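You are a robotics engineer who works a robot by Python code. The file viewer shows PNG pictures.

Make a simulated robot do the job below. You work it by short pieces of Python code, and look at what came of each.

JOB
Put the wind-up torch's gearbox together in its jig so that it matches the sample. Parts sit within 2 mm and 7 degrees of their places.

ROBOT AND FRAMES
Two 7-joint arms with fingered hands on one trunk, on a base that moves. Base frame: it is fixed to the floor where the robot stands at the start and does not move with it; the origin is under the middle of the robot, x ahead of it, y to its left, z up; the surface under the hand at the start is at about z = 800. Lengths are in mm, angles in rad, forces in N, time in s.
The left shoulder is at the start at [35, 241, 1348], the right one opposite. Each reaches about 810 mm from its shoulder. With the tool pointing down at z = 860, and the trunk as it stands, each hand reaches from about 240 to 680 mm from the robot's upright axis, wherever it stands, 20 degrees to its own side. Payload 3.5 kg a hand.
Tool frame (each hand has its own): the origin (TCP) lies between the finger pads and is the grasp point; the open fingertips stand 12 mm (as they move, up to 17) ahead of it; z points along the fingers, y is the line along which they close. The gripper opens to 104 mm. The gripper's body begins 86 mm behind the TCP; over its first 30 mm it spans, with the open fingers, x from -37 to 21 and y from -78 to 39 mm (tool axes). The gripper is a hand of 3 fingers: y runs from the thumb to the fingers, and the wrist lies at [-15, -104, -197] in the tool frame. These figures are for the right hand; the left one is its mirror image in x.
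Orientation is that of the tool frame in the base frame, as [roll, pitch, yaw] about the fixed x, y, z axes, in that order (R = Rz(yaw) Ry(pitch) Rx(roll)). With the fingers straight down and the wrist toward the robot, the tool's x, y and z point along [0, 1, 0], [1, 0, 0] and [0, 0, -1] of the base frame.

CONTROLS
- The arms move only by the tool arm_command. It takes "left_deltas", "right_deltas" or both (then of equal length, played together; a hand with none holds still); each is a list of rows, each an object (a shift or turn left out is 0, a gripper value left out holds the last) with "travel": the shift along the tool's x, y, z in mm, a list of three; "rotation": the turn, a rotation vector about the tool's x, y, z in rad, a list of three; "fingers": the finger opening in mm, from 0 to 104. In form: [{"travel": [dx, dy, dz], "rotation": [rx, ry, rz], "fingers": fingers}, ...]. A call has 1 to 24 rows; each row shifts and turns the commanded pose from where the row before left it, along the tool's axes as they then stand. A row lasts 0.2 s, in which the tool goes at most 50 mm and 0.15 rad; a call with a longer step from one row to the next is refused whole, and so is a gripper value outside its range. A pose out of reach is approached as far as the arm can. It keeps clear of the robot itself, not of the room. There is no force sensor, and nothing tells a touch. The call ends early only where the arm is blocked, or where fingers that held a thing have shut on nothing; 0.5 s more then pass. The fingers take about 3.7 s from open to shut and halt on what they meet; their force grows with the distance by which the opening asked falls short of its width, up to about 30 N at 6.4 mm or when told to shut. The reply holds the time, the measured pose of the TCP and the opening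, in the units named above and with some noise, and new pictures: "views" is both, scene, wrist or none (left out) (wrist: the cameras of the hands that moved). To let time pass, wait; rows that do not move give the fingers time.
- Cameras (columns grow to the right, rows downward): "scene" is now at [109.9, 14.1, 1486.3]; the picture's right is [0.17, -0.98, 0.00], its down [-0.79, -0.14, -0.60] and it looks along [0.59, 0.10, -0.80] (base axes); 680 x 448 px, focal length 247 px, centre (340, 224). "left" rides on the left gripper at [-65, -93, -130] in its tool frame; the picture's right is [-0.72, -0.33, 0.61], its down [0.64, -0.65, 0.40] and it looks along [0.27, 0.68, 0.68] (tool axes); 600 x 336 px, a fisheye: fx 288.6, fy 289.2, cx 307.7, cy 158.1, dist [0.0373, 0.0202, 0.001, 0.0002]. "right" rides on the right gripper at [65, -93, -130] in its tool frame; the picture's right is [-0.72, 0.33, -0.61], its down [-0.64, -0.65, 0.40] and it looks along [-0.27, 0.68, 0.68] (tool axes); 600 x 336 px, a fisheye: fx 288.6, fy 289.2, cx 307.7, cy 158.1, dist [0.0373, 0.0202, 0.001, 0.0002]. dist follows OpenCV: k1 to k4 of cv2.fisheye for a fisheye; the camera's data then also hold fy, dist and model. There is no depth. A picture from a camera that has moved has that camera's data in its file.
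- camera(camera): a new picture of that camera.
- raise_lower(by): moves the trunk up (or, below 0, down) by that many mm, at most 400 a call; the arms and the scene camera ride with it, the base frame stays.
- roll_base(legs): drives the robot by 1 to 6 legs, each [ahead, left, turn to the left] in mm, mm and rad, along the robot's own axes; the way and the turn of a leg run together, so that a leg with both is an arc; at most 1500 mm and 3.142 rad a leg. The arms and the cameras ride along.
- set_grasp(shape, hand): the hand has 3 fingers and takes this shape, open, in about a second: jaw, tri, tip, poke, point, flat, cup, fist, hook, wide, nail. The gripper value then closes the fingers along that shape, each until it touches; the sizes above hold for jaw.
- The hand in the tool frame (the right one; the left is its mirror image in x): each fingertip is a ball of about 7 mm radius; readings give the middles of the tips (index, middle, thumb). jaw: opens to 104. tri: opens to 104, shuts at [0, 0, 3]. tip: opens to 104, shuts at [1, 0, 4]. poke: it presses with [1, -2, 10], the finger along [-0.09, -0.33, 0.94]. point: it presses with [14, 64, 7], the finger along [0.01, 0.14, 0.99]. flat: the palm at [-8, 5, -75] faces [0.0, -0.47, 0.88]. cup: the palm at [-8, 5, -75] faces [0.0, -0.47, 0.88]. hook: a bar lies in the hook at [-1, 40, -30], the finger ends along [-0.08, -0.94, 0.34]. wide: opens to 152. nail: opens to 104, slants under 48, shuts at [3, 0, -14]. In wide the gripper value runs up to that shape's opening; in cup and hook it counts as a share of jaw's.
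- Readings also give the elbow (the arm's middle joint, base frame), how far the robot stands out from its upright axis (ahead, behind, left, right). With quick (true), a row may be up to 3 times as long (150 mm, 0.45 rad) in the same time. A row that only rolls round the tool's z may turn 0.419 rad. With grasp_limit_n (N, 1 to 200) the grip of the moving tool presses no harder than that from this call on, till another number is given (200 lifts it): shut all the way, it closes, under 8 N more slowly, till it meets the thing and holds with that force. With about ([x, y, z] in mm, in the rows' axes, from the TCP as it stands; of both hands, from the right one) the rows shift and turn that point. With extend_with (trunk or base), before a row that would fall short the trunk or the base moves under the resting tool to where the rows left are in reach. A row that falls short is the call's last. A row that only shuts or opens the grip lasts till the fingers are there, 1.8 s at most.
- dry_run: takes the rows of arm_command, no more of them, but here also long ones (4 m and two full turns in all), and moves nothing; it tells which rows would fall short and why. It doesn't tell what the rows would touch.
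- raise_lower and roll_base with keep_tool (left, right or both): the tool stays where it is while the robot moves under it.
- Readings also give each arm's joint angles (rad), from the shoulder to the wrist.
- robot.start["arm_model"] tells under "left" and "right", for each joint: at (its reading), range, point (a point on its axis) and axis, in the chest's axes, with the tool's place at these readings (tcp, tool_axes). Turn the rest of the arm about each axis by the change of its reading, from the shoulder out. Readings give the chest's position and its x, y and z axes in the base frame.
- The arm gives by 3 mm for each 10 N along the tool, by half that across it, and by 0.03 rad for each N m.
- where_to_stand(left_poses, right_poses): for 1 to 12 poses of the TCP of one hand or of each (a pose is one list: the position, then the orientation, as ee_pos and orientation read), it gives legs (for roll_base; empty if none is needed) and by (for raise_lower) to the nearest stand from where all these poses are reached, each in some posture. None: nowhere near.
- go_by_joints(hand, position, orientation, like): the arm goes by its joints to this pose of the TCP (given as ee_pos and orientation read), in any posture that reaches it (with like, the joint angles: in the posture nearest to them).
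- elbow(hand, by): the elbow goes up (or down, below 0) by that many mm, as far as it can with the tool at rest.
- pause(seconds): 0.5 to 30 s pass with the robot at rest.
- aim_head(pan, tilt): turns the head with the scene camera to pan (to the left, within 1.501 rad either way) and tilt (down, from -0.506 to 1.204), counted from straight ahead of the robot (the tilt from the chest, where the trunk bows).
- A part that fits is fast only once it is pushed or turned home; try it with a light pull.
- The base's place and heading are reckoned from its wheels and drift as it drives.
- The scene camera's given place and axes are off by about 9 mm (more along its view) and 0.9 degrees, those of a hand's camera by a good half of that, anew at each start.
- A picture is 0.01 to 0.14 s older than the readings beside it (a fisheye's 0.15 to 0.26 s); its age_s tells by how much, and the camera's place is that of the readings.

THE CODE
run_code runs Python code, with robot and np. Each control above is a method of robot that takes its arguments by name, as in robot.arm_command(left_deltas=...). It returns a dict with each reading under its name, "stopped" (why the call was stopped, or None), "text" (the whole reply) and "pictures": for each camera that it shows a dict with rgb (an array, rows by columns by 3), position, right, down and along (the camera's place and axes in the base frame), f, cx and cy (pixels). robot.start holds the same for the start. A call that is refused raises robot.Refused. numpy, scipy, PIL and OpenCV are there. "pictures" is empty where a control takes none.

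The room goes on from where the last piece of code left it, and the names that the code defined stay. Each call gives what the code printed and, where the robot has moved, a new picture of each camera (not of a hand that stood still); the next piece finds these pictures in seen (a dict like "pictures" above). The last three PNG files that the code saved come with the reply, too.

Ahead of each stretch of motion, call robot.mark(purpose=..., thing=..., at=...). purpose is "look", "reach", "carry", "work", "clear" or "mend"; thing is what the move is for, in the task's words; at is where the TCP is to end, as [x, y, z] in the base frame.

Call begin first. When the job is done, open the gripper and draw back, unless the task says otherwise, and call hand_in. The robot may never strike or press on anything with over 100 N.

Request:
begin()

```text
The code runs in /workdir/runs/start0.
t: 0.0
left_ee_pos: [360.5, 273.1, 1077.4]
left_orientation: [3.141, 0.001, 1.571]
left_gripper_width: 103.7
left_shape: jaw
left_fingertips: [[-5.7, 57.9, 3.0], [10.3, 59.0, 3.7], [-0.5, -58.8, 1.7]]
left_joint angles: [0.084, 0.559, -0.016, 2.499, 0.452, -1.787, 0.457]
left_elbow: [74.6, 398.4, 1093.5]
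right_ee_pos: [469.5, -55.9, 1129.4]
right_orientation: [-3.141, -0.001, 1.571]
right_gripper_width: 103.5
right_shape: jaw
right_fingertips: [[6.4, 57.7, 3.3], [-10.9, 58.8, 3.8], [0.4, -58.8, 2.4]]
right_joint angles: [0.737, 0.031, -0.637, 1.96, 0.061, -1.979, 0.66]
right_elbow: [244.1, -235.9, 1129.7]
trunk travel left (down, up): [-443.0, 311.0]
robot x, y, heading: [-1.2, -5.3, -0.0]
stands out: [545.0, 240.0, 470.0, 306.0]
chest position: [15.4, -1.0, 1348.4]
chest axes: [[0.9991, 0.0, -0.0417], [0.0, 1.0, 0.0], [0.0417, 0.0, 0.9991]]
head pan, tilt: [0.173, 0.927]
at 0 s; pictures: scene, right, left
```

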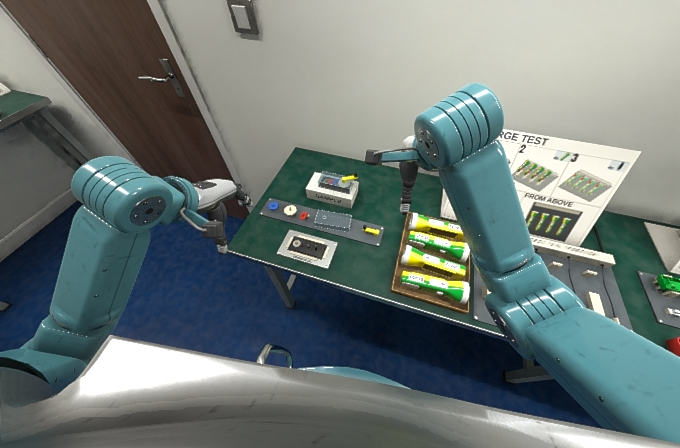

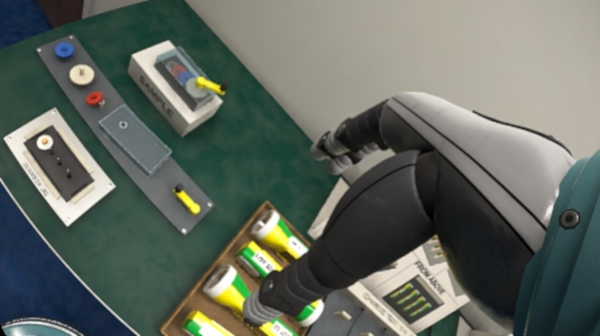

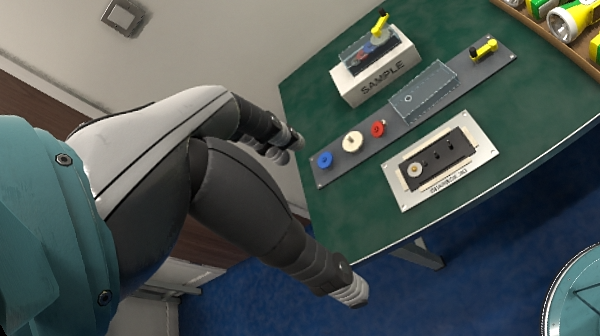

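```python
import cv2, numpy as np
from PIL import Image
st=robot.start
print(st.keys())
for k,p in st['pictures'].items():
    print(k,{a:(b if a!='rgb' else b.shape) for a,b in p.items()})
print(st['arm_model'])
def crop(p,x0,y0,x1,y1,s,name):
    im=p['rgb'][y0:y1,x0:x1]
    im=cv2.resize(im,None,fx=s,fy=s,interpolation=cv2.INTER_CUBIC)
    Image.fromarray(im).save(name)
crop(st['pictures']['scene'],240,150,410,290,7,'a.png')
crop(st['pictures']['left'],300,0,540,220,5,'b.png')
crop(st['pictures']['right'],0,20,240,250,5,'c.png')
```

```text
dict_keys(['stopped', 'text', 't', 'left_ee_pos', 'left_orientation', 'left_gripper_width', 'left_shape', 'left_fingertips', 'left_joint angles', 'left_elbow', 'right_ee_pos', 'right_orientation', 'right_gripper_width', 'right_shape', 'right_fingertips', 'right_joint angles', 'right_elbow', 'trunk travel left (down, up)', 'robot x, y, heading', 'stands out', 'chest position', 'chest axes', 'head pan, tilt', 'pictures', 'arm_model'])
scene {'position': array([ 109.9,   14.1, 1486.3]), 'right': array([ 0.1725, -0.985 ,  0.    ]), 'down': array([-0.7879, -0.138 , -0.6001]), 'along': array([ 0.5911,  0.1035, -0.7999]), 'f': 247.0, 'cx': 340.0, 'cy': 224.0, 'age_s': 0.082, 'rgb': (448, 680, 3)}
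right {'position': array([ 374.9,    9. , 1256.8]), 'right': array([ 0.3277, -0.7189,  0.6131]), 'down': array([-0.652 , -0.6417, -0.4039]), 'along': array([ 0.6837, -0.2674, -0.679 ]), 'f': 288.6, 'cx': 307.7, 'cy': 158.1, 'fy': 289.2, 'dist': array([0.0373, 0.0202, 0.001 , 0.0002]), 'model': 'fisheye', 'age_s': 0.173, 'rgb': (336, 600, 3)}
left {'position': array([ 267.3,  208.9, 1207. ]), 'right': array([-0.3263, -0.7192, -0.6134]), 'down': array([-0.6527,  0.6408, -0.4042]), 'along': array([ 0.6838,  0.2685, -0.6786]), 'f': 288.6, 'cx': 307.7, 'cy': 158.1, 'fy': 289.2, 'dist': array([0.0373, 0.0202, 0.001 , 0.0002]), 'model': 'fisheye', 'age_s': 0.198, 'rgb': (336, 600, 3)}
{'left': {'at': [0.08343, 0.55798, -0.01501, 2.49966, 0.45291, -1.78774, 0.4578], 'range': [[-1.15192, 2.96706], [-0.40143, 2.56563], [-2.56563, 2.56563], [0.03491, 2.51327], [-2.86234, 2.86234], [-2.00713, 2.00713], [-3.00197, 3.00197]], 'point': [[20.0, 173.5, 0.0], [20.0, 240.5, 0.0], [26.4, 288.4, -76.5], [69.9, 399.8, -252.8], [142.3, 370.2, -201.3], [244.6, 288.5, -64.5], [279.5, 288.5, -107.1]], 'axis': [[0.0, -1.0, 0.0], [0.9965, 0.0, 0.0833], [-0.0706, -0.5295, 0.8454], [0.0292, -0.8482, -0.5288], [-0.5404, 0.4317, -0.7222], [-0.3416, -0.897, -0.2805], [-0.6346, 0.0, 0.7729]], 'slides': [False, False, False, False, False, False, False], 'tcp': [357.1, 273.4, -257.3], 'tool_axes': [[0.0, 1.0, 0.0], [0.9991, 0.0, 0.0417], [0.0417, 0.0, -0.9991]]}, 'right': {'at': [0.73688, 0.03211, -0.63687, 1.95931, 0.06039, -1.97973, 0.65886], 'range': [[-1.15192, 2.96706], [-0.40143, 2.56563], [-2.56563, 2.56563], [0.03491, 2.51327], [-2.86234, 2.86234], [-2.00713, 2.00713], [-3.00197, 3.00197]], 'point': [[20.0, -173.5, 0.0], [20.0, -240.5, 0.0], [80.8, -243.4, -67.0], [240.0, -233.1, -208.1], [292.0, -177.4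, -153.7], [350.4, -71.0, -8.5], [385.3, -71.0, -51.0]], 'axis': [[0.0, -1.0, 0.0], [-0.7406, 0.0, -0.672], [0.6716, -0.0322, -0.7402], [0.423, -0.8036, 0.4187], [0.3085, 0.5622, 0.7673], [0.4736, -0.7903, 0.3886], [0.6343, -0.0001, -0.7731]], 'slides': [False, False, False, False, False, False, False], 'tcp': [462.9, -56.0, -201.2], 'tool_axes': [[-0.0004, 1.0, -0.0004], [0.9991, 0.0004, 0.0413], [0.0413, -0.0004, -0.9991]]}}
at 0 s; pictures: a.png, b.png, c.png
```

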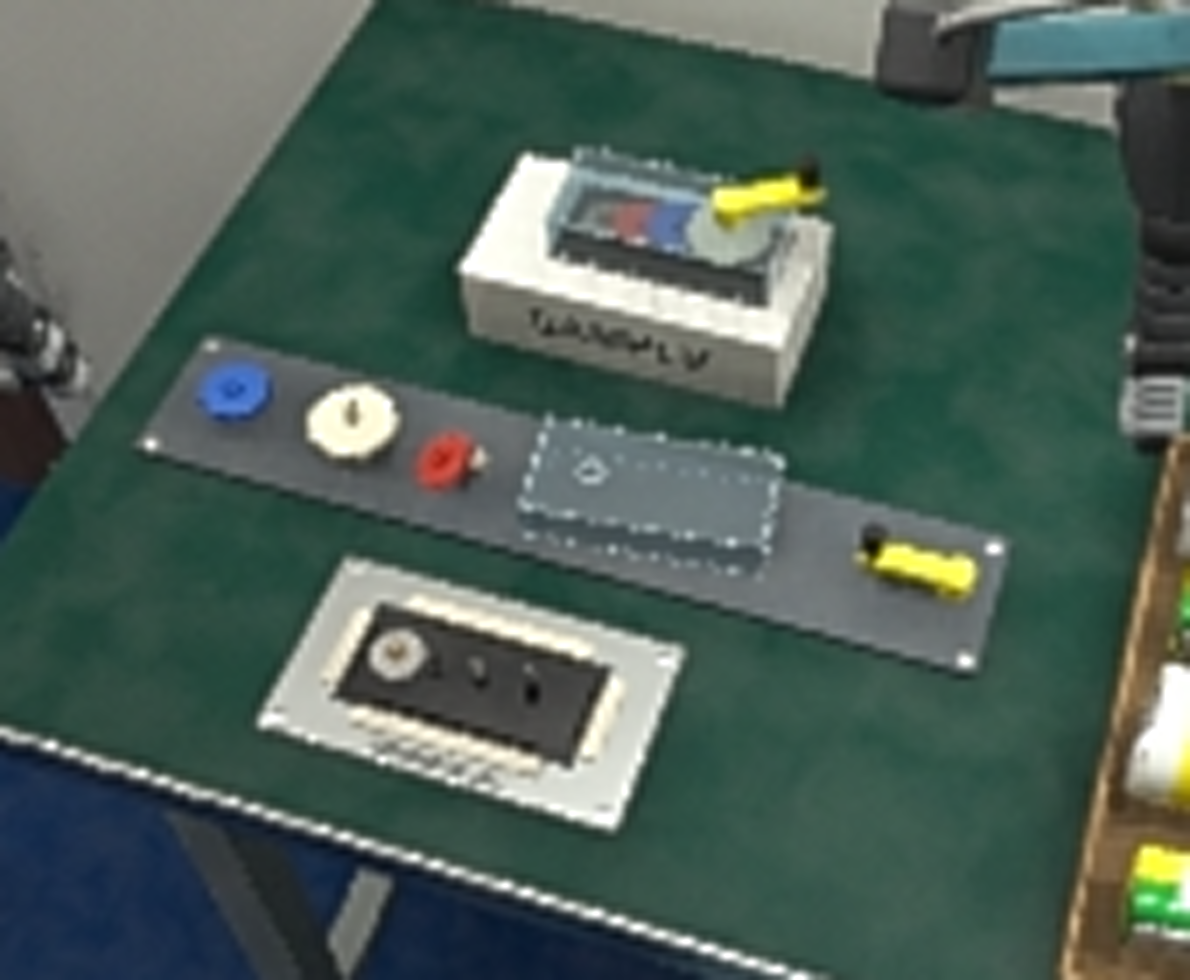

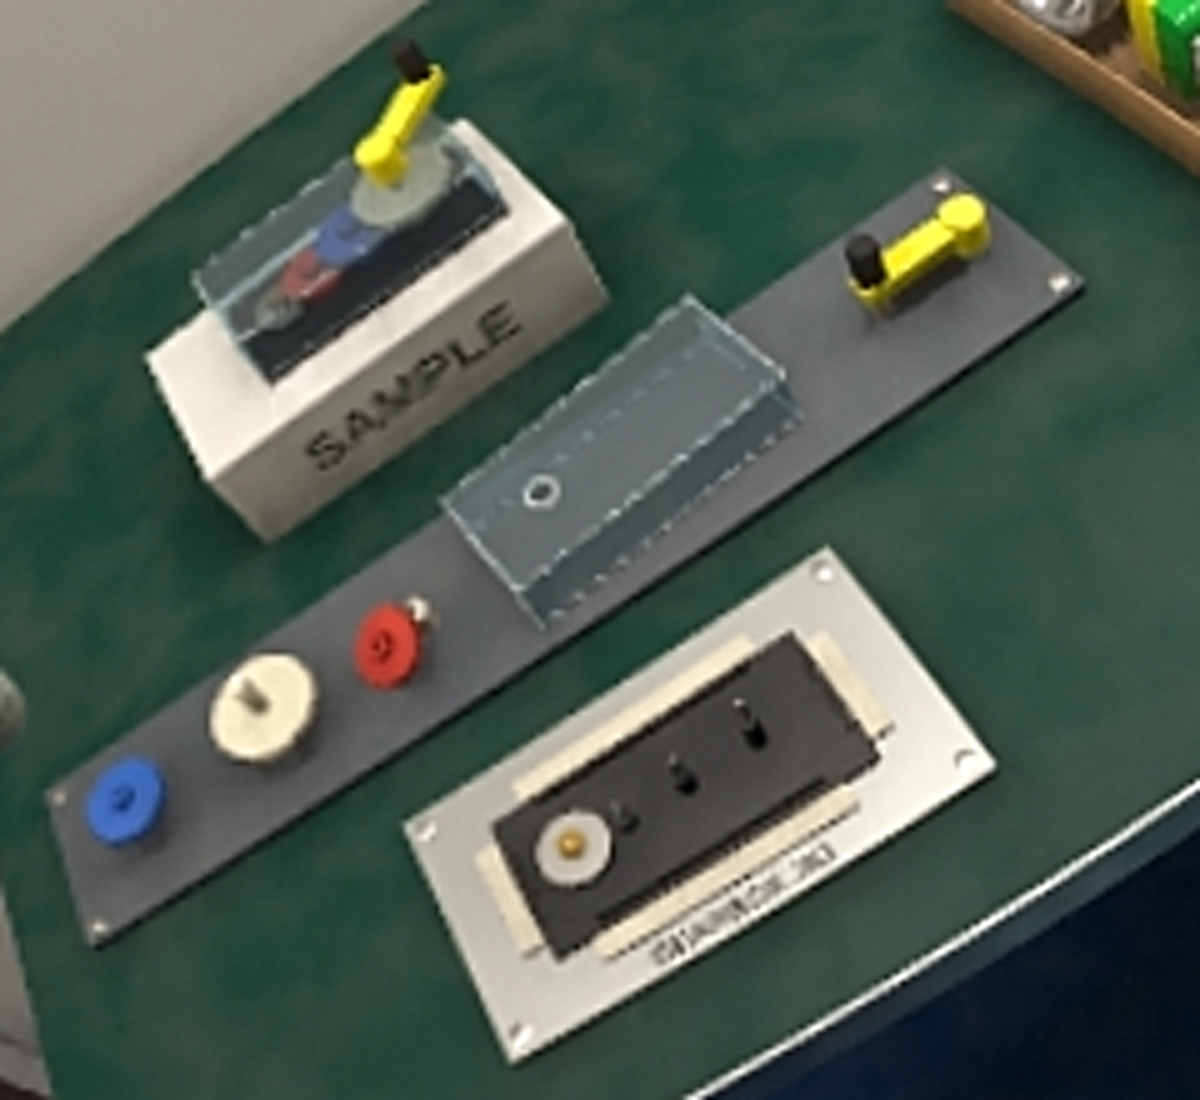

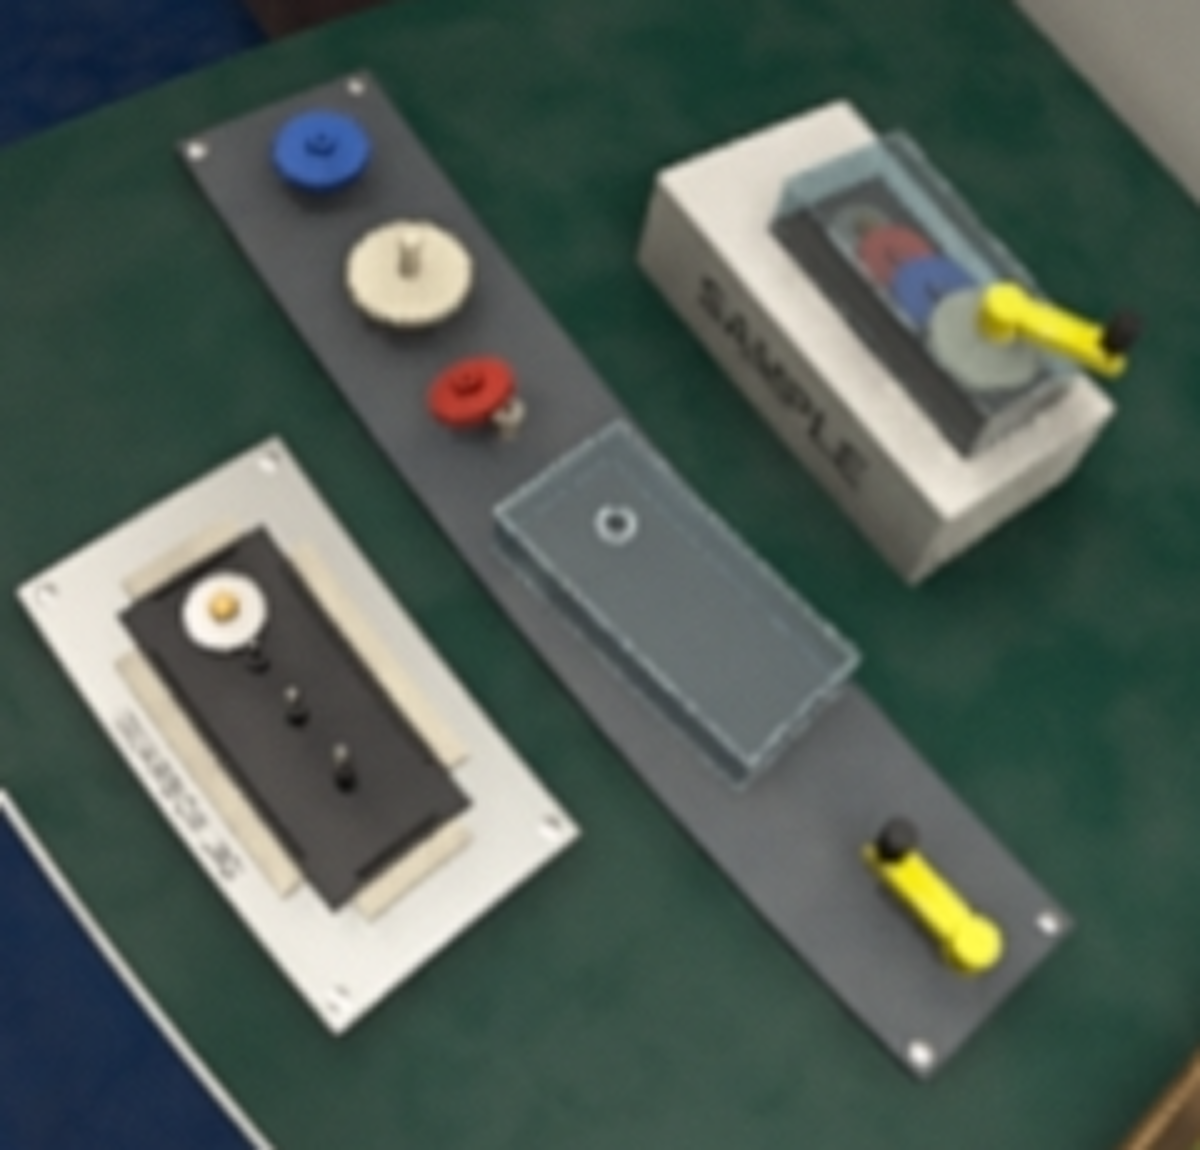

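```python
from scipy.spatial.transform import Rotation as Rot
import pickle, time
def avgpic(cam,n=8):
    ims=[];ps=[]
    for i in range(n):
        r=robot.camera(camera=cam)
        p=r['pictures'][cam]; ims.append(p['rgb'].astype(np.float32)); ps.append(p)
    q=dict(ps[-1]); q['rgbf']=np.mean(ims,0); q['rgb']=np.clip(q['rgbf']+.5,0,255).astype(np.uint8)
    for k in ['position','right','down','along']: q[k]=np.mean([p[k] for p in ps],0)
    q['r']={k:v for k,v in r.items() if k!='pictures'}
    q['all']=ps
    return q
P0={c:avgpic(c,8) for c in ['scene','left','right']}
print(P0['left']['r'])
for c in P0: print(c,[p['position'] for p in P0[c]['all']], np.std([p['rgb'].astype(float) for p in P0[c]['all']],0).mean())
def crop(p,x0,y0,x1,y1,s,name,sharp=0,gam=1.0):
    im=p.get('rgbf',p['rgb']).astype(np.float32)
    if sharp: im=im+sharp*(im-cv2.GaussianBlur(im,(0,0),1.0))
    im=im[y0:y1,x0:x1]
    im=cv2.resize(im,None,fx=s,fy=s,interpolation=cv2.INTER_CUBIC)
    im=(np.clip(im,0,255)/255)**gam*255
    im=im.astype(np.uint8)
    if name: Image.fromarray(im).save(name)
    return im
crop(P0['left'],320,0,430,110,10,'a.png',1)
crop(P0['left'],305,105,405,195,11,'b.png',1)
crop(P0['right'],120,30,230,140,10,'c.png',1.5)
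```

```text
{'stopped': None, 'text': 'taken', 'taken': ''}
scene [array([ 109.9,   14.1, 1486.3]), array([ 109.9,   14.1, 1486.3]), array([ 109.9,   14.1, 1486.3]), array([ 109.9,   14.1, 1486.3]), array([ 109.9,   14.1, 1486.3]), array([ 109.9,   14.1, 1486.3]), array([ 109.9,   14.1, 1486.3]), array([ 109.9,   14.1, 1486.3])] 0.7248383573067432
left [array([ 267.3,  208.9, 1207. ]), array([ 267.3,  208.9, 1207. ]), array([ 267.3,  208.9, 1207. ]), array([ 267.3,  208.9, 1207. ]), array([ 267.3,  208.9, 1207. ]), array([ 267.3,  208.9, 1207. ]), array([ 267.3,  208.9, 1207. ]), array([ 267.3,  208.9, 1207. ])] 3.0605682708657933
right [array([ 374.9,    9. , 1256.8]), array([ 374.9,    9. , 1256.8]), array([ 374.9,    9. , 1256.8]), array([ 374.9,    9. , 1256.8]), array([ 374.9,    9. , 1256.8]), array([ 374.9,    9. , 1256.8]), array([ 374.9,    9. , 1256.8]), array([ 374.9,    9. , 1256.8])] 5.98043993108959
at 0 s; pictures: a.png, b.png, c.png
```

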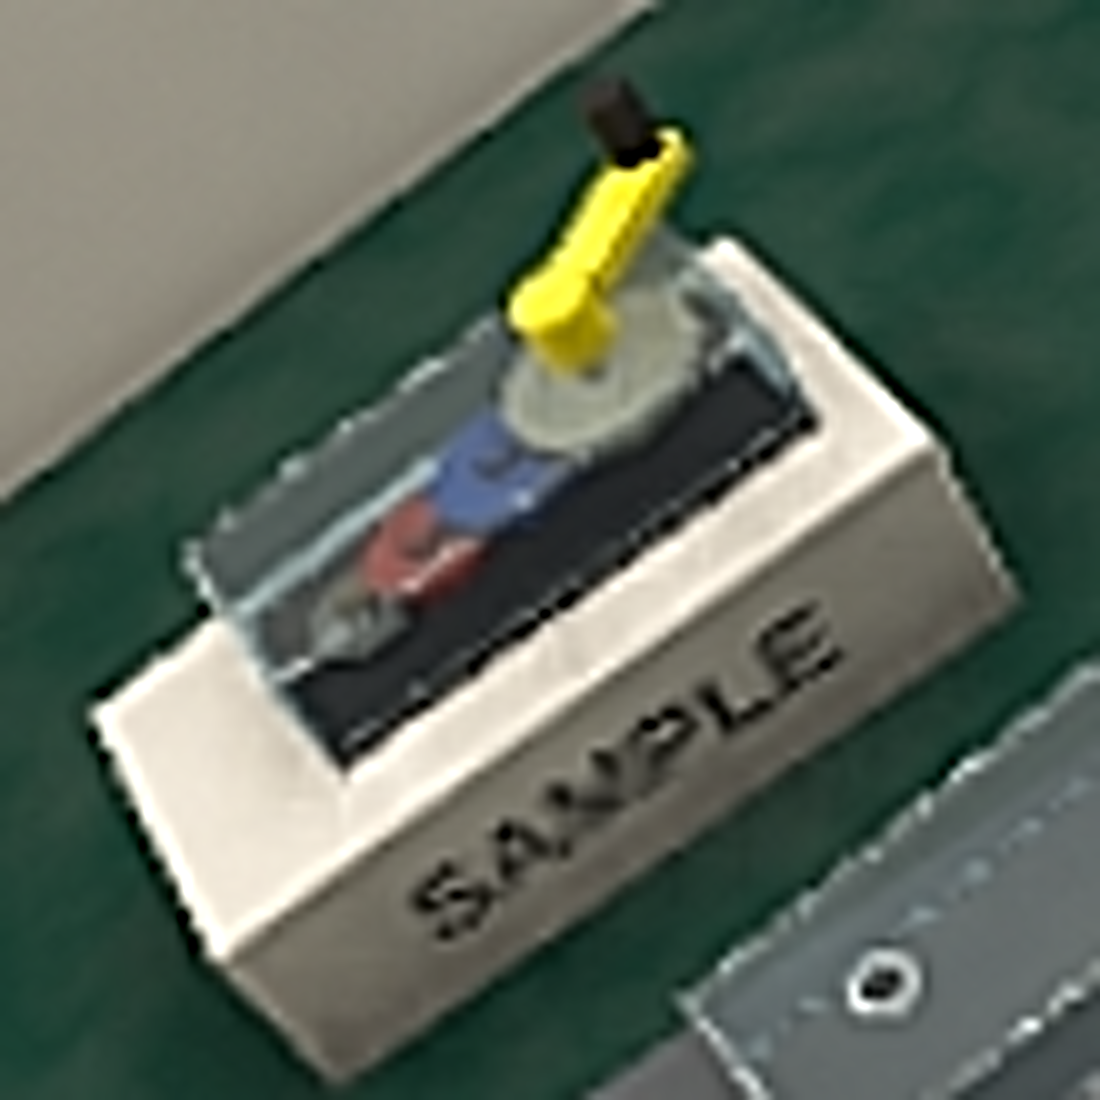

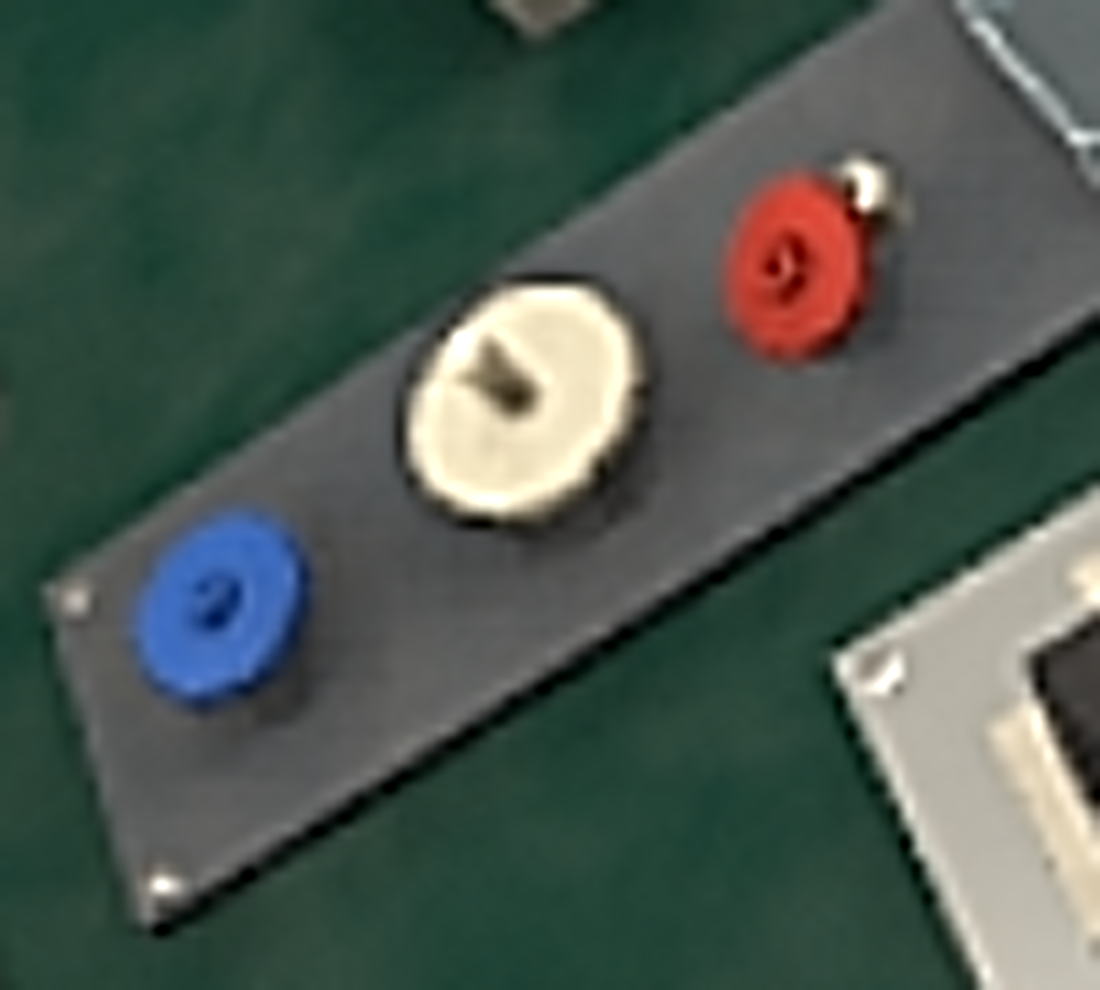

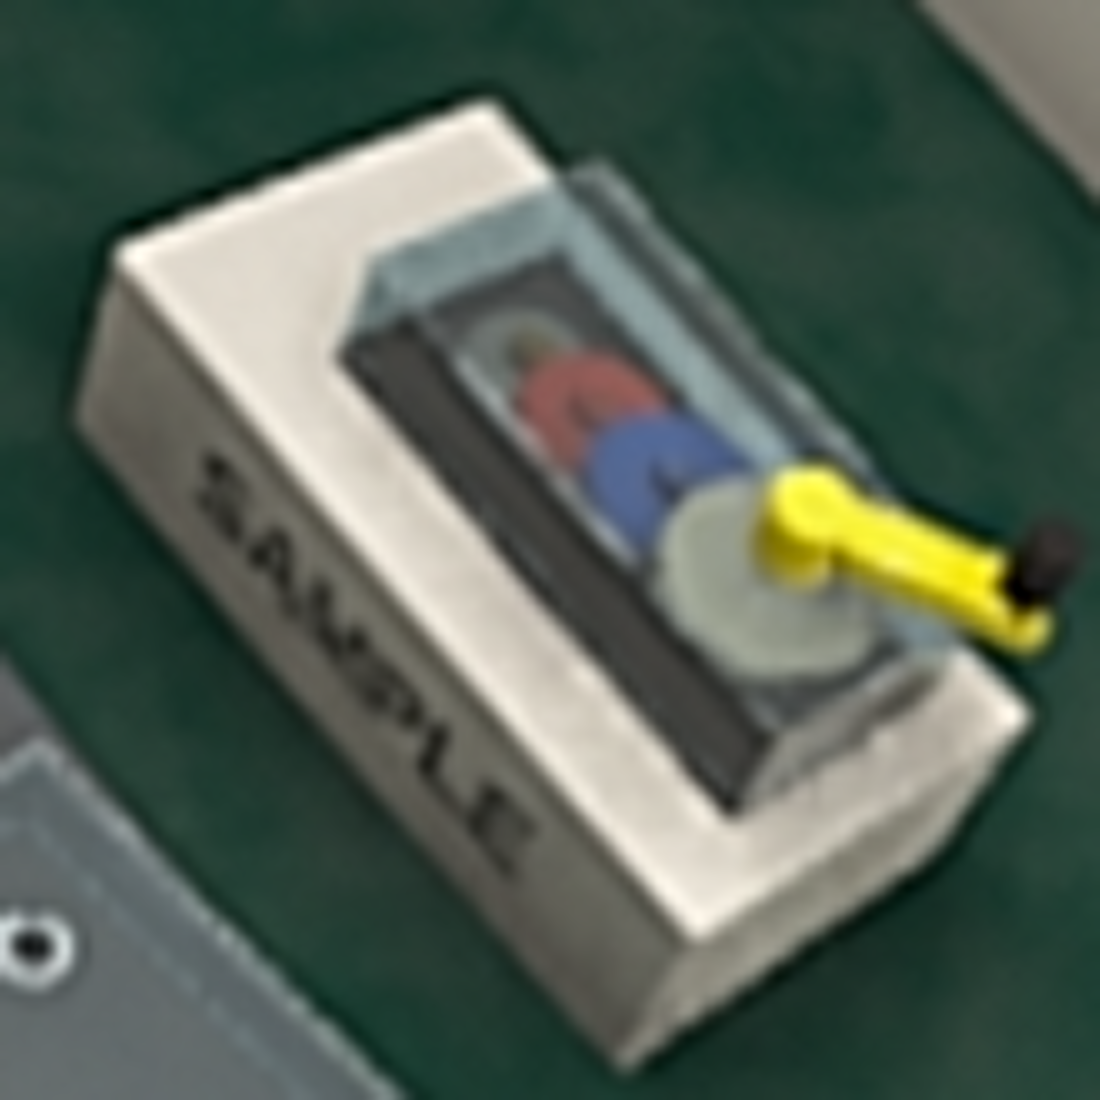

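```python
def unproj(p,uv):
    u,v=uv
    if p.get('model')=='fisheye':
        x=(u-p['cx'])/p['f']; y=(v-p['cy'])/p['fy']; td=np.hypot(x,y); th=td; k=p['dist']
        for i in range(20):
            f=th*(1+k[0]*th**2+k[1]*th**4+k[2]*th**6+k[3]*th**8)-td
            df=1+3*k[0]*th**2+5*k[1]*th**4+7*k[2]*th**6+9*k[3]*th**8
            th-=f/df
        s=np.sin(th)/td if td>1e-9 else 1
        d=np.array([x*s,y*s,np.cos(th)])
    else:
        d=np.array([(u-p['cx'])/p['f'],(v-p['cy'])/p['f'],1]); d/=np.linalg.norm(d)
    return d
def Rcam(p): return np.array([p['right'],p['down'],p['along']]).T
def ray(p,uv):
    d=Rcam(p)@unproj(p,uv); return np.array(p['position']),d/np.linalg.norm(d)
def projc(p,c):
    c=np.asarray(c,float)
    if p.get('model')=='fisheye':
        r=np.hypot(c[...,0],c[...,1]); th=np.arctan2(r,c[...,2]); k=p['dist']
        td=th*(1+k[0]*th**2+k[1]*th**4+k[2]*th**6+k[3]*th**8); r=np.maximum(r,1e-9)
        return np.stack([p['cx']+p['f']*td*c[...,0]/r,p['cy']+p['fy']*td*c[...,1]/r],-1)
    return np.stack([p['cx']+p['f']*c[...,0]/c[...,2],p['cy']+p['f']*c[...,1]/c[...,2]],-1)
def proj(p,X):
    return projc(p,(np.asarray(X,float)-p['position'])@Rcam(p))
def onz(p,uv,z):
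    o,d=ray(p,uv); return o+d*(z-o[2])/d[2]
def tri(obs):
    A=np.zeros((3,3));b=np.zeros(3)
    for p,uv in obs:
        o,d=ray(p,uv); M=np.eye(3)-np.outer(d,d); A+=M;b+=M@o
    X=np.linalg.solve(A,b)
    return X,[np.round(proj(p,X)-uv,1) for p,uv in obs]
def cp(x0,y0,s): return lambda u,v:np.array([x0+(u+.5)/s-.5,y0+(v+.5)/s-.5])
S=cp(240,150,7);L=cp(300,0,5);Rr=cp(0,20,5)
np.set_printoptions(precision=2,suppress=True,linewidth=160)
F0={'blue':(S(234,386),L(122,797),Rr(321,141)),
'creamtop':(S(352,398),L(242,688),Rr(410,240)),
'red':(S(442,459),L(380,646),Rr(468,381)),
'redpeg':(S(480,455),L(417,609),Rr(513,408)),
'hole':(S(590,470),L(541,491),Rr(616,523)),
'hub':(S(960,572),L(962,216),Rr(975,943)),
'knob':(S(875,534),L(862,248),Rr(898,833)),
'dyn':(S(397,652),L(570,844),Rr(224,606)),
'sFL':(S(212,345),L(59,797),Rr(356,86)),
'sNL':(S(151,443),L(99,928),Rr(196,150)),
'sFR':(S(995,548),L(941,186),Rr(1048,922)),
'sNR':(S(966,660),L(1060,283),Rr(920,1053)),
'jFL':(S(348,558),L(405,826),Rr(276,437)),
'jNL':(S(257,724),L(513,1063),Rr(17,594)),
'jFR':(S(685,647),L(827,547),Rr(580,832)),
'jNR':(S(614,830),L(997,767),Rr(338,1035)),
'hFL':(S(378,603),L(493,824),Rr(263,526)),
'hNL':(S(332,697),L(560,962),Rr(119,614)),
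'hFR':(S(614,668),L(793,631),Rr(473,803)),
'hNR':(S(573,768),L(882,757),Rr(337,911)),
'pin3top':(S(529,667),L(740,704),Rr(341,749)),
'pin2top':(S(476,660),L(675,757),Rr(291,692)),
'cFL':(S(548,418),L(442,499),Rr(622,422)),
'cNL':(S(520,503),L(519,594),Rr(495,512)),
'cFR':(S(783,457),L(690,297),Rr(860,657)),
'cNR':(S(768,549),L(786,373),Rr(750,767)),
'samphub':(S(728,200),L(376,151),Rr(1003,301)),
'sampknob':(S(808,165),L(405,48),Rr(1123,325)),
}
for k,v in F0.items():
    X,e=tri(list(zip([P0['scene'],P0['left'],P0['right']],v)))
    X2,e2=tri(list(zip([P0['left'],P0['right']],v[1:])))
    print(k,X,e,X2,e2)
```

```text
blue [616.04 330.68 837.81] [array([1.8, 3.8]), array([-2.4, -1.1]), array([ 0.6, -5.6])] [613.58 328.19 831.04] [array([1.2, 0.4]), array([ 0.2, -1.3])]
creamtop [606.19 268.01 851.22] [array([1.1, 4.2]), array([-2.1, -2.3]), array([ 0.9, -5.8])] [604.73 267.39 841.98] [array([1.3, 0.4]), array([ 0.2, -1.4])]
red [592.52 222.29 834.35] [array([1. , 3.6]), array([-1.2, -2.1]), array([ 0.3, -5.7])] [592.66 221.79 823.93] [array([1.7, 0.6]), array([ 0.3, -1.8])]
redpeg [596.59 204.77 833.97] [array([0.9, 4. ]), array([-2. , -2.8]), array([ 0.3, -5.5])] [597.1  204.27 821.83] [array([1.1, 0.4]), array([ 0.2, -1.3])]
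hole [585.12 147.69 849.17] [array([0.9, 4.1]), array([-1.2, -3. ]), array([ 0.1, -6.6])] [586.33 146.3  835.98] [array([1.9, 0.6]), array([ 0.3, -2.1])]
hub [560.16 -22.79 842.23] [array([-0.5,  4.4]), array([-0.7, -4.6]), array([ 1. , -5.9])] [561.17 -26.49 826.41] [array([2. , 0.5]), array([ 0.2, -2.1])]
knob [565.17  16.27 857.09] [array([-0.1,  4.1]), array([-0.8, -4. ]), array([ 0.8, -5.8])] [565.99  13.55 843.58] [array([1.8, 0.5]), array([ 0.2, -2. ])]
dyn [483.94 213.56 837.16] [array([0.9, 3.1]), array([-0.1, -2.6]), array([-0.8, -6.3])] [484.56 214.11 823.93] [array([2.3, 0.8]), array([ 0.3, -2.5])]
sFL [653.53 358.94 820.59] [array([1.9, 3.9]), array([-2.1, -0.8]), array([ 0.9, -5.9])] [649.73 355.45 814.93] [array([1.6, 0.5]), array([ 0.2, -1.7])]
sNL [587.75 366.95 821.88] [array([1.9, 3.5]), array([-1.8, -0.7]), array([ 0.3, -5.7])] [585.61 364.7  815.37] [array([1.6, 0.5]), array([ 0.2, -1.8])]
sFR [589.15 -39.38 825.28] [array([-0.3,  4.2]), array([-0.8, -4.2]), array([ 0.7, -5.6])] [591.25 -44.01 808.76] [array([1.8, 0.4]), array([ 0.2, -1.9])]
sNR [525.91 -29.86 826.06] [array([-0.6,  4.1]), array([-0.3, -4.8]), array([ 0.7, -5.5])] [526.66 -33.75 809.53] [array([2. , 0.4]), array([ 0.1, -2.1])]
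jFL [535.78 252.64 825.13] [array([1.2, 3.4]), array([-1.1, -2.2]), array([-0.4, -5.9])] [536.51 253.03 812.74] [array([1.7, 0.6]), array([ 0.3, -1.9])]
jNL [444.74 265.39 826.86] [array([1.3, 3. ]), array([-0. , -2.1]), array([-1.4, -6.6])] [445.07 266.84 812.77] [array([2.4, 0.9]), array([ 0.4, -2.7])]
jFR [511.54  92.27 826.96] [array([0.1, 3.9]), array([-0.2, -4.3]), array([-0.3, -6.4])] [512.81  90.78 809.73] [array([2.2, 0.6]), array([ 0.3, -2.4])]
jNR [421.16 105.94 826.14] [array([0.1, 3.2]), array([ 1.1, -4.2]), array([-1.2, -6.5])] [420.73 104.88 809.  ] [array([2.7, 0.8]), array([ 0.3, -3. ])]
hFL [510.94 229.32 830.68] [array([1.4, 3.3]), array([-0.9, -2.2]), array([-1. , -6.4])] [512.06 229.28 817.1 ] [array([2. , 0.7]), array([ 0.3, -2.2])]
hNL [461.52 237.41 828.6 ] [array([1. , 3.2]), array([-0.6, -2.9]), array([-1.2, -5.9])] [462.08 238.74 813.69] [array([1.8, 0.6]), array([ 0.3, -1.9])]
hFR [494.9  120.43 830.19] [array([0.3, 3.5]), array([-0.2, -3.9]), array([-0.6, -6.1])] [495.87 119.55 814.37] [array([2.1, 0.6]), array([ 0.3, -2.3])]
hNR [445.57 128.16 828.34] [array([0.3, 3.2]), array([ 0.4, -3.9]), array([-1.1, -6.1])] [445.76 127.57 812.28] [array([2.3, 0.7]), array([ 0.3, -2.5])]
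pin3top [474.22 151.44 854.83] [array([0.5, 3.7]), array([-0.4, -4. ]), array([-0.8, -6.6])] [474.67 151.2  839.62] [array([2.1, 0.7]), array([ 0.3, -2.3])]
pin2top [476.71 174.84 850.9 ] [array([0.8, 3.5]), array([-0.4, -3.5]), array([-1. , -6.6])] [477.32 174.81 836.28] [array([2.1, 0.7]), array([ 0.3, -2.3])]
cFL [614.22 173.46 846.66] [array([1.2, 4.1]), array([-1.7, -2.5]), array([ 0.2, -6.4])] [615.09 171.84 834.54] [array([1.7, 0.6]), array([ 0.3, -1.9])]
cNL [560.68 175.98 848.24] [array([0.7, 4.2]), array([-1.3, -3.5]), array([ 0.2, -6.7])] [561.52 175.65 834.17] [array([1.8, 0.6]), array([ 0.3, -2. ])]
cFR [607.51  61.85 848.33] [array([0.4, 4.3]), array([-1.4, -3.6]), array([ 0.6, -6.1])] [609.16  59.22 834.07] [array([1.6, 0.5]), array([ 0.2, -1.8])]
cNR [555.1   63.15 848.24] [array([-0.3,  4. ]), array([-0.4, -4. ]), array([ 1. , -6.2])] [555.49  61.76 834.84] [array([2.1, 0.6]), array([ 0.3, -2.4])]
samphub [714.01 104.2  902.51] [array([1. , 4.9]), array([-2.9, -2. ]), array([ 2. , -5.9])] [709.88 101.61 895.54] [array([1.1, 0.4]), array([ 0.2, -1.2])]
sampknob [729.91  68.38 916.38] [array([1. , 4.9]), array([-2.6, -1.8]), array([ 2.3, -6.1])] [725.08  65.82 910.16] [array([1.4, 0.5]), array([ 0.3, -1.5])]
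at 0 s; pictures: none, as the robot has not moved
```

```python
from scipy.optimize import least_squares
AM=st['arm_model']
def fk(hand,q,chest=None,cax=None):
    m=AM[hand]; R=np.eye(3); t=np.zeros(3); pts=[]
    for i in range(7):
        a=np.array(m['axis'][i]); a/=np.linalg.norm(a); p=np.array(m['point'][i])
        pts.append(R@p+t)
        Ri=cv2.Rodrigues(a*(q[i]-m['at'][i]))[0]
        t=t+R@(p-Ri@p); R=R@Ri
    X=R@np.array(m['tcp'])+t; Rt=R@np.array(m['tool_axes']).T
    C=np.array(st['chest axes'] if cax is None else cax).T; c=np.array(st['chest position'] if chest is None else chest)
    return C@X+c,C@Rt,[C@p+c for p in pts]
print(fk('left',st['left_joint angles'])[:2])
R0=np.array([[0,1,0],[1,0,0],[0,0,-1.]]).T
def Rz(deg): return Rot.from_euler('z',deg,degrees=True).as_matrix()
def Ryaw(deg): return Rz(deg)@R0
def ik(hand,X,R,q0,chest=None,w=2.0):
    rg=np.array(AM[hand]['range']); q0=np.clip(q0,rg[:,0]+.051,rg[:,1]-.051)
    def f(q):
        x,r,_=fk(hand,q,chest)
        return np.r_[x-X,200*Rot.from_matrix(r@R.T).as_rotvec(),w*(q-q0)]
    s=least_squares(f,q0,bounds=(rg[:,0]+.05,rg[:,1]-.05),max_nfev=60)
    return s.x,np.linalg.norm(s.fun[:6])
pts={'blue':(614,328,822),'red':(593,222,815),'jig':(478,175,822),'cover':(585,118,825),'crank':(562,-26,820)}
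for dx,dz in [(0,0),(0,-120),(100,-60),(130,0)]:
  ch=np.array(st['chest position'])+[dx,0,dz]
  print('stand',dx,dz)
  for hand in ['left','right']:
    for k,X in pts.items():
        ok={}
        for sg in (1,-1):
            q=np.array(st[hand+'_joint angles'])
            for y in range(0,211,15):
                q,e=ik(hand,np.array(X,float),Ryaw(sg*y),q,ch); ok[sg*y]=e<1
        print(hand,k.ljust(6),''.join(('#' if ok[y] else '.')+('|' if y in(0,-15,180,-195) else '') for y in sorted(ok)))
```

```text
(array([ 361.73,  272.65, 1076.43]), array([[ 0.,  1.,  0.],
       [ 1., -0.,  0.],
       [ 0.,  0., -1.]]))
stand 0 0
left blue   ..|............|.|#...........|..
left red    ..|..........##|#|##..........|..
left jig    ..|......######|#|######......|..
left cover  ..|..........##|#|##..........|..
left crank  ..|............|.|............|..
right blue   ..|............|.|............|..
right red    ..|............|.|............|..
right jig    ..|............|.|............|..
right cover  ..|............|.|............|..
right crank  ..|...........#|#|##..........|..
stand 0 -120
left blue   ..|.........###|#|#####.......|..
left red    ..|........####|#|#####.......|..
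left jig    ..|..##########|#|#######..#..|..
left cover  ..|.......#####|#|####........|..
left crank  ..|.......#####|#|##..........|..
right blue   ..|............|.|............|..
right red    ..|............|.|............|..
right jig    ..|............|.|#####.......|..
right cover  ..|............|.|............|..
right crank  ..|.........###|#|#####.......|..
stand 100 -60
left blue   ..|.......#####|#|########....|..
left red    ..|.....#######|#|########....|..
left jig    ##|############|#|#######.....|..
left cover  ..|....########|#|#######.....|..
left crank  ..|.....#######|#|###.........|..
right blue   ..|............|.|............|..
right red    ..|............|.|............|..
right jig    ..|............|.|#######.....|..
right cover  ..|............|#|#####.......|..
right crank  ..|.......#####|#|########....|..
stand 130 0
left blue   ..|.......#####|#|#######.....|..
left red    ..|.....#######|#|#######.....|..
left jig    ##|############|#|#########...|..
left cover  ..|.....#######|#|######......|..
left crank  ..|.....#######|#|###.........|..
right blue   ..|............|.|............|..
right red    ..|............|.|............|..
right jig    ..|............|.|######......|..
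right cover  ..|............|#|#####.......|..
right crank  ..|.......#####|#|########....|..
at 0 s; pictures: none, as the robot has not moved
```

```python
p=P0['scene']
for uv in [(229,250),(300,274),(400,307),(500,337)]: print('edge',onz(p,uv,803))
for uv in [(289,308),(510,378)]: print('leg',onz(p,uv,0))
p=P0['left']
for uv in [(360,264),(450,222),(590,128)]: print('edgeL',onz(p,uv,803))
for uv in [(540,320),(560,275),(595,245)]: print('baseL',onz(p,uv,250),onz(p,uv,500),onz(p,uv,700))
p=P0['right']
for uv in [(10,325),(40,322),(70,330)]: print('baseR',onz(p,uv,250),onz(p,uv,500),onz(p,uv,700))
p=P0['scene']
for uv in [(340,368),(400,385),(275,346)]: print('baseS',onz(p,uv,250),onz(p,uv,500),onz(p,uv,700))
def pose(X,R): return list(map(float,X))+list(Rot.from_matrix(R).as_euler('xyz'))
ps=[pose((614,328,822),Ryaw(0)),pose((585,118,825),Ryaw(-3)),pose((478,179,825),Ryaw(-188)),pose((478,179,880),Ryaw(-188)),pose((562,-26,820),Ryaw(-7)),pose((474,151,845),Ryaw(-157))]
print(robot.where_to_stand(left_poses=ps)['text'])
for dx in [0,30,50,70,100]:
  for dz in [0,-60,-120,-180,-240]:
    ch=np.array(st['chest position'])+[dx,0,dz]
    out=[]
    for z in (825,880):
      q=np.array(st['left_joint angles'])
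      for y in list(range(0,181,15))+[188]:
        q,e=ik('left',np.array((478,179,z),float),Ryaw(-y),q,ch)
      out.append((round(e,1),q))
    print(dx,dz,out)
```

```text
edge [450.84 434.99 803.  ]
edge [409.27 188.44 803.  ]
edge [ 361.13 -110.17  803.  ]
edge [ 327.64 -366.01  803.  ]
leg [535.56 398.93   0.  ]
leg [ 386.62 -822.03    0.  ]
edgeL [424.55 369.54 803.  ]
edgeL [395.06 221.85 803.  ]
edgeL [360.8  -13.27 803.  ]
baseL [162.17 188.51 250.  ] [189.63 193.84 500.  ] [211.6 198.1 700. ]
baseL [229.16  70.73 250.  ] [239.12 106.83 500.  ] [247.09 135.7  700.  ]
baseL [228.5  -60.45 250.  ] [238.64   9.91 500.  ] [246.75  66.2  700.  ]
baseR [137.45 174.35 250.  ] [196.41 133.29 500.  ] [243.58 100.45 700.  ]
baseR [197.32 110.53 250.  ] [241.41  85.32 500.  ] [276.69  65.15 700.  ]
baseR [230.15  27.38 250.  ] [266.09  22.82 500.  ] [294.85  19.17 700.  ]
baseS [251.58  38.88 250.  ] [222.93  33.87 500.  ] [200.01  29.86 700.  ]
baseS [ 233.87 -220.2   250.  ] [ 208.8  -172.82  500.  ] [ 188.75 -134.92  700.  ]
baseS [286.43 346.26 250.  ] [250.73 279.09 500.  ] [222.17 225.36 700.  ]
legs: [[150.0, 0.0, 0.0]]
by: -100.0
0 0 [(np.float64(39.1), array([ 1.07, -0.  , -1.62,  0.3 ,  1.54, -1.54, -2.95])), (np.float64(21.5), array([ 1.15, -0.  , -1.56,  0.31,  1.52, -1.69, -2.95]))]
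0 -60 [(np.float64(20.0), array([ 1.16, -0.  , -1.55,  0.31,  1.51, -1.7 , -2.95])), (np.float64(5.5), array([ 1.22, -0.01, -1.41,  0.31,  1.41, -1.86, -2.95]))]
0 -120 [(np.float64(4.3), array([ 1.22, -0.01, -1.38,  0.31,  1.39, -1.88, -2.95])), (np.float64(0.0), array([ 1.33,  0.13, -1.51,  0.59,  1.61, -1.96, -2.78]))]
0 -180 [(np.float64(0.0), array([ 1.34,  0.14, -1.54,  0.62,  1.64, -1.96, -2.77])), (np.float64(0.0), array([ 1.51,  0.21, -1.73,  0.78,  1.9 , -1.96, -2.68]))]
0 -240 [(np.float64(0.0), array([ 1.52,  0.21, -1.74,  0.79,  1.92, -1.96, -2.68])), (np.float64(0.0), array([ 1.7 ,  0.22, -1.93,  0.85,  2.15, -1.96, -2.66]))]
30 0 [(np.float64(22.0), array([ 1.05, -0.01, -1.59,  0.3 ,  1.52, -1.58, -2.95])), (np.float64(3.8), array([ 1.11, -0.01, -1.42,  0.3 ,  1.38, -1.76, -2.95]))]
30 -60 [(np.float64(2.3), array([ 1.11, -0.01, -1.37,  0.31,  1.33, -1.78, -2.95])), (np.float64(0.0), array([ 1.11,  0.17, -1.22,  0.73,  1.3 , -1.96, -2.73]))]
30 -120 [(np.float64(0.0), array([ 1.12,  0.18, -1.25,  0.75,  1.34, -1.96, -2.71])), (np.float64(0.0), array([ 1.28,  0.28, -1.45,  0.94,  1.63, -1.96, -2.58]))]
30 -180 [(np.float64(0.0), array([ 1.29,  0.29, -1.47,  0.96,  1.65, -1.96, -2.57])), (np.float64(0.0), array([ 1.45,  0.34, -1.6 ,  1.06,  1.85, -1.96, -2.5 ]))]
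30 -240 [(np.float64(0.0), array([ 1.47,  0.34, -1.62,  1.07,  1.87, -1.96, -2.5 ])), (np.float64(0.0), array([ 1.65,  0.35, -1.75,  1.12,  2.06, -1.96, -2.48]))]
50 0 [(np.float64(10.8), array([ 1.03, -0.01, -1.55,  0.29,  1.48, -1.61, -2.95])), (np.float64(0.0), array([ 1.  ,  0.11, -1.18,  0.62,  1.18, -1.85, -2.81]))]
50 -60 [(np.float64(0.0), array([ 1.  ,  0.13, -1.17,  0.65,  1.18, -1.87, -2.79])), (np.float64(0.0), array([ 1.07,  0.26, -1.25,  0.93,  1.37, -1.96, -2.61]))]
50 -120 [(np.float64(0.0), array([ 1.09,  0.27, -1.27,  0.95,  1.39, -1.96, -2.6 ])), (np.float64(0.0), array([ 1.24,  0.35, -1.42,  1.1 ,  1.63, -1.96, -2.48]))]
50 -180 [(np.float64(0.0), array([ 1.25,  0.36, -1.43,  1.12,  1.65, -1.96, -2.47])), (np.float64(0.0), array([ 1.42,  0.4 , -1.55,  1.21,  1.84, -1.96, -2.41]))]
50 -240 [(np.float64(0.0), array([ 1.44,  0.4 , -1.56,  1.22,  1.86, -1.96, -2.4 ])), (np.float64(0.0), array([ 1.61,  0.42, -1.68,  1.26,  2.04, -1.96, -2.38]))]
70 0 [(np.float64(0.0), array([ 0.96, -0.01, -1.26,  0.32,  1.19, -1.68, -2.95])), (np.float64(0.0), array([ 0.95,  0.21, -1.2 ,  0.84,  1.23, -1.87, -2.68]))]
70 -60 [(np.float64(0.0), array([ 0.95,  0.22, -1.19,  0.87,  1.23, -1.89, -2.67])), (np.float64(0.0), array([ 1.03,  0.32, -1.25,  1.09,  1.4 , -1.96, -2.52]))]
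70 -120 [(np.float64(0.0), array([ 1.05,  0.33, -1.26,  1.1 ,  1.42, -1.96, -2.51])), (np.float64(0.0), array([ 1.2 ,  0.41, -1.39,  1.24,  1.63, -1.96, -2.4 ]))]
70 -180 [(np.float64(0.0), array([ 1.22,  0.41, -1.4 ,  1.25,  1.65, -1.96, -2.39])), (np.float64(0.0), array([ 1.38,  0.45, -1.5 ,  1.34,  1.83, -1.96, -2.32]))]
70 -240 [(np.float64(0.0), array([ 1.4 ,  0.46, -1.51,  1.34,  1.85, -1.96, -2.32])), (np.float64(0.0), array([ 1.58,  0.47, -1.62,  1.39,  2.02, -1.96, -2.29]))]
100 0 [(np.float64(0.0), array([ 0.88,  0.2 , -1.31,  0.79,  1.27, -1.72, -2.7 ])), (np.float64(0.0), array([ 0.89,  0.31, -1.21,  1.08,  1.27, -1.88, -2.55]))]
100 -60 [(np.float64(0.0), array([ 0.89,  0.32, -1.21,  1.1 ,  1.28, -1.89, -2.54])), (np.float64(0.0), array([ 0.98,  0.4 , -1.24,  1.28,  1.42, -1.96, -2.41]))]
100 -120 [(np.float64(0.0), array([ 0.99,  0.41, -1.25,  1.3 ,  1.44, -1.96, -2.4 ])), (np.float64(0.0), array([ 1.15,  0.48, -1.35,  1.42,  1.64, -1.96, -2.29]))]
100 -180 [(np.float64(0.0), array([ 1.16,  0.48, -1.36,  1.43,  1.65, -1.96, -2.28])), (np.float64(0.0), array([ 1.33,  0.52, -1.44,  1.51,  1.83, -1.96, -2.21]))]
100 -240 [(np.float64(0.0), array([ 1.34,  0.52, -1.45,  1.52,  1.84, -1.96, -2.2 ])), (np.float64(0.0), array([ 1.52,  0.54, -1.53,  1.56,  2.01, -1.96, -2.17]))]
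at 0 s; pictures: scene
```

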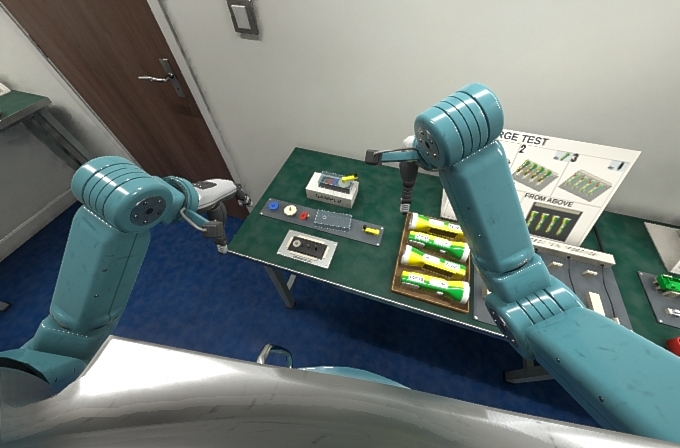

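```python
robot.mark(purpose='reach',thing='red gear',at=[480,273,1077])
r=robot.roll_base(legs=[[120,0,0]])
print(r['text'])
```

```text
t: 1.6
left_ee_pos: [478.3, 271.5, 1076.8]
left_orientation: [3.141, 0.001, 1.571]
left_gripper_width: 103.7
left_shape: jaw
left_fingertips: [[-5.7, 57.9, 3.0], [10.3, 59.0, 3.7], [-0.5, -58.8, 1.7]]
left_joint angles: [0.084, 0.559, -0.016, 2.499, 0.452, -1.787, 0.457]
left_elbow: [195.4, 397.0, 1093.3]
right_ee_pos: [587.4, -56.4, 1128.1]
right_orientation: [-3.139, -0.001, 1.571]
right_gripper_width: 103.7
right_shape: jaw
right_fingertips: [[6.4, 57.7, 3.3], [-10.9, 58.8, 3.8], [0.4, -58.8, 2.4]]
right_joint angles: [0.737, 0.031, -0.637, 1.96, 0.061, -1.979, 0.66]
right_elbow: [362.4, -233.2, 1129.0]
trunk travel left (down, up): [-443.0, 311.0]
robot x, y, heading: [118.2, 0.7, -0.001]
stands out: [546.0, 240.0, 470.0, 306.0]
chest position: [132.6, -0.7, 1350.1]
chest axes: [[0.9991, -0.0002, -0.0425], [0.0002, 1.0, 0.0], [0.0425, 0.0, 0.9991]]
head pan, tilt: [0.173, 0.927]
at 2 s; pictures: scene, right, left
```

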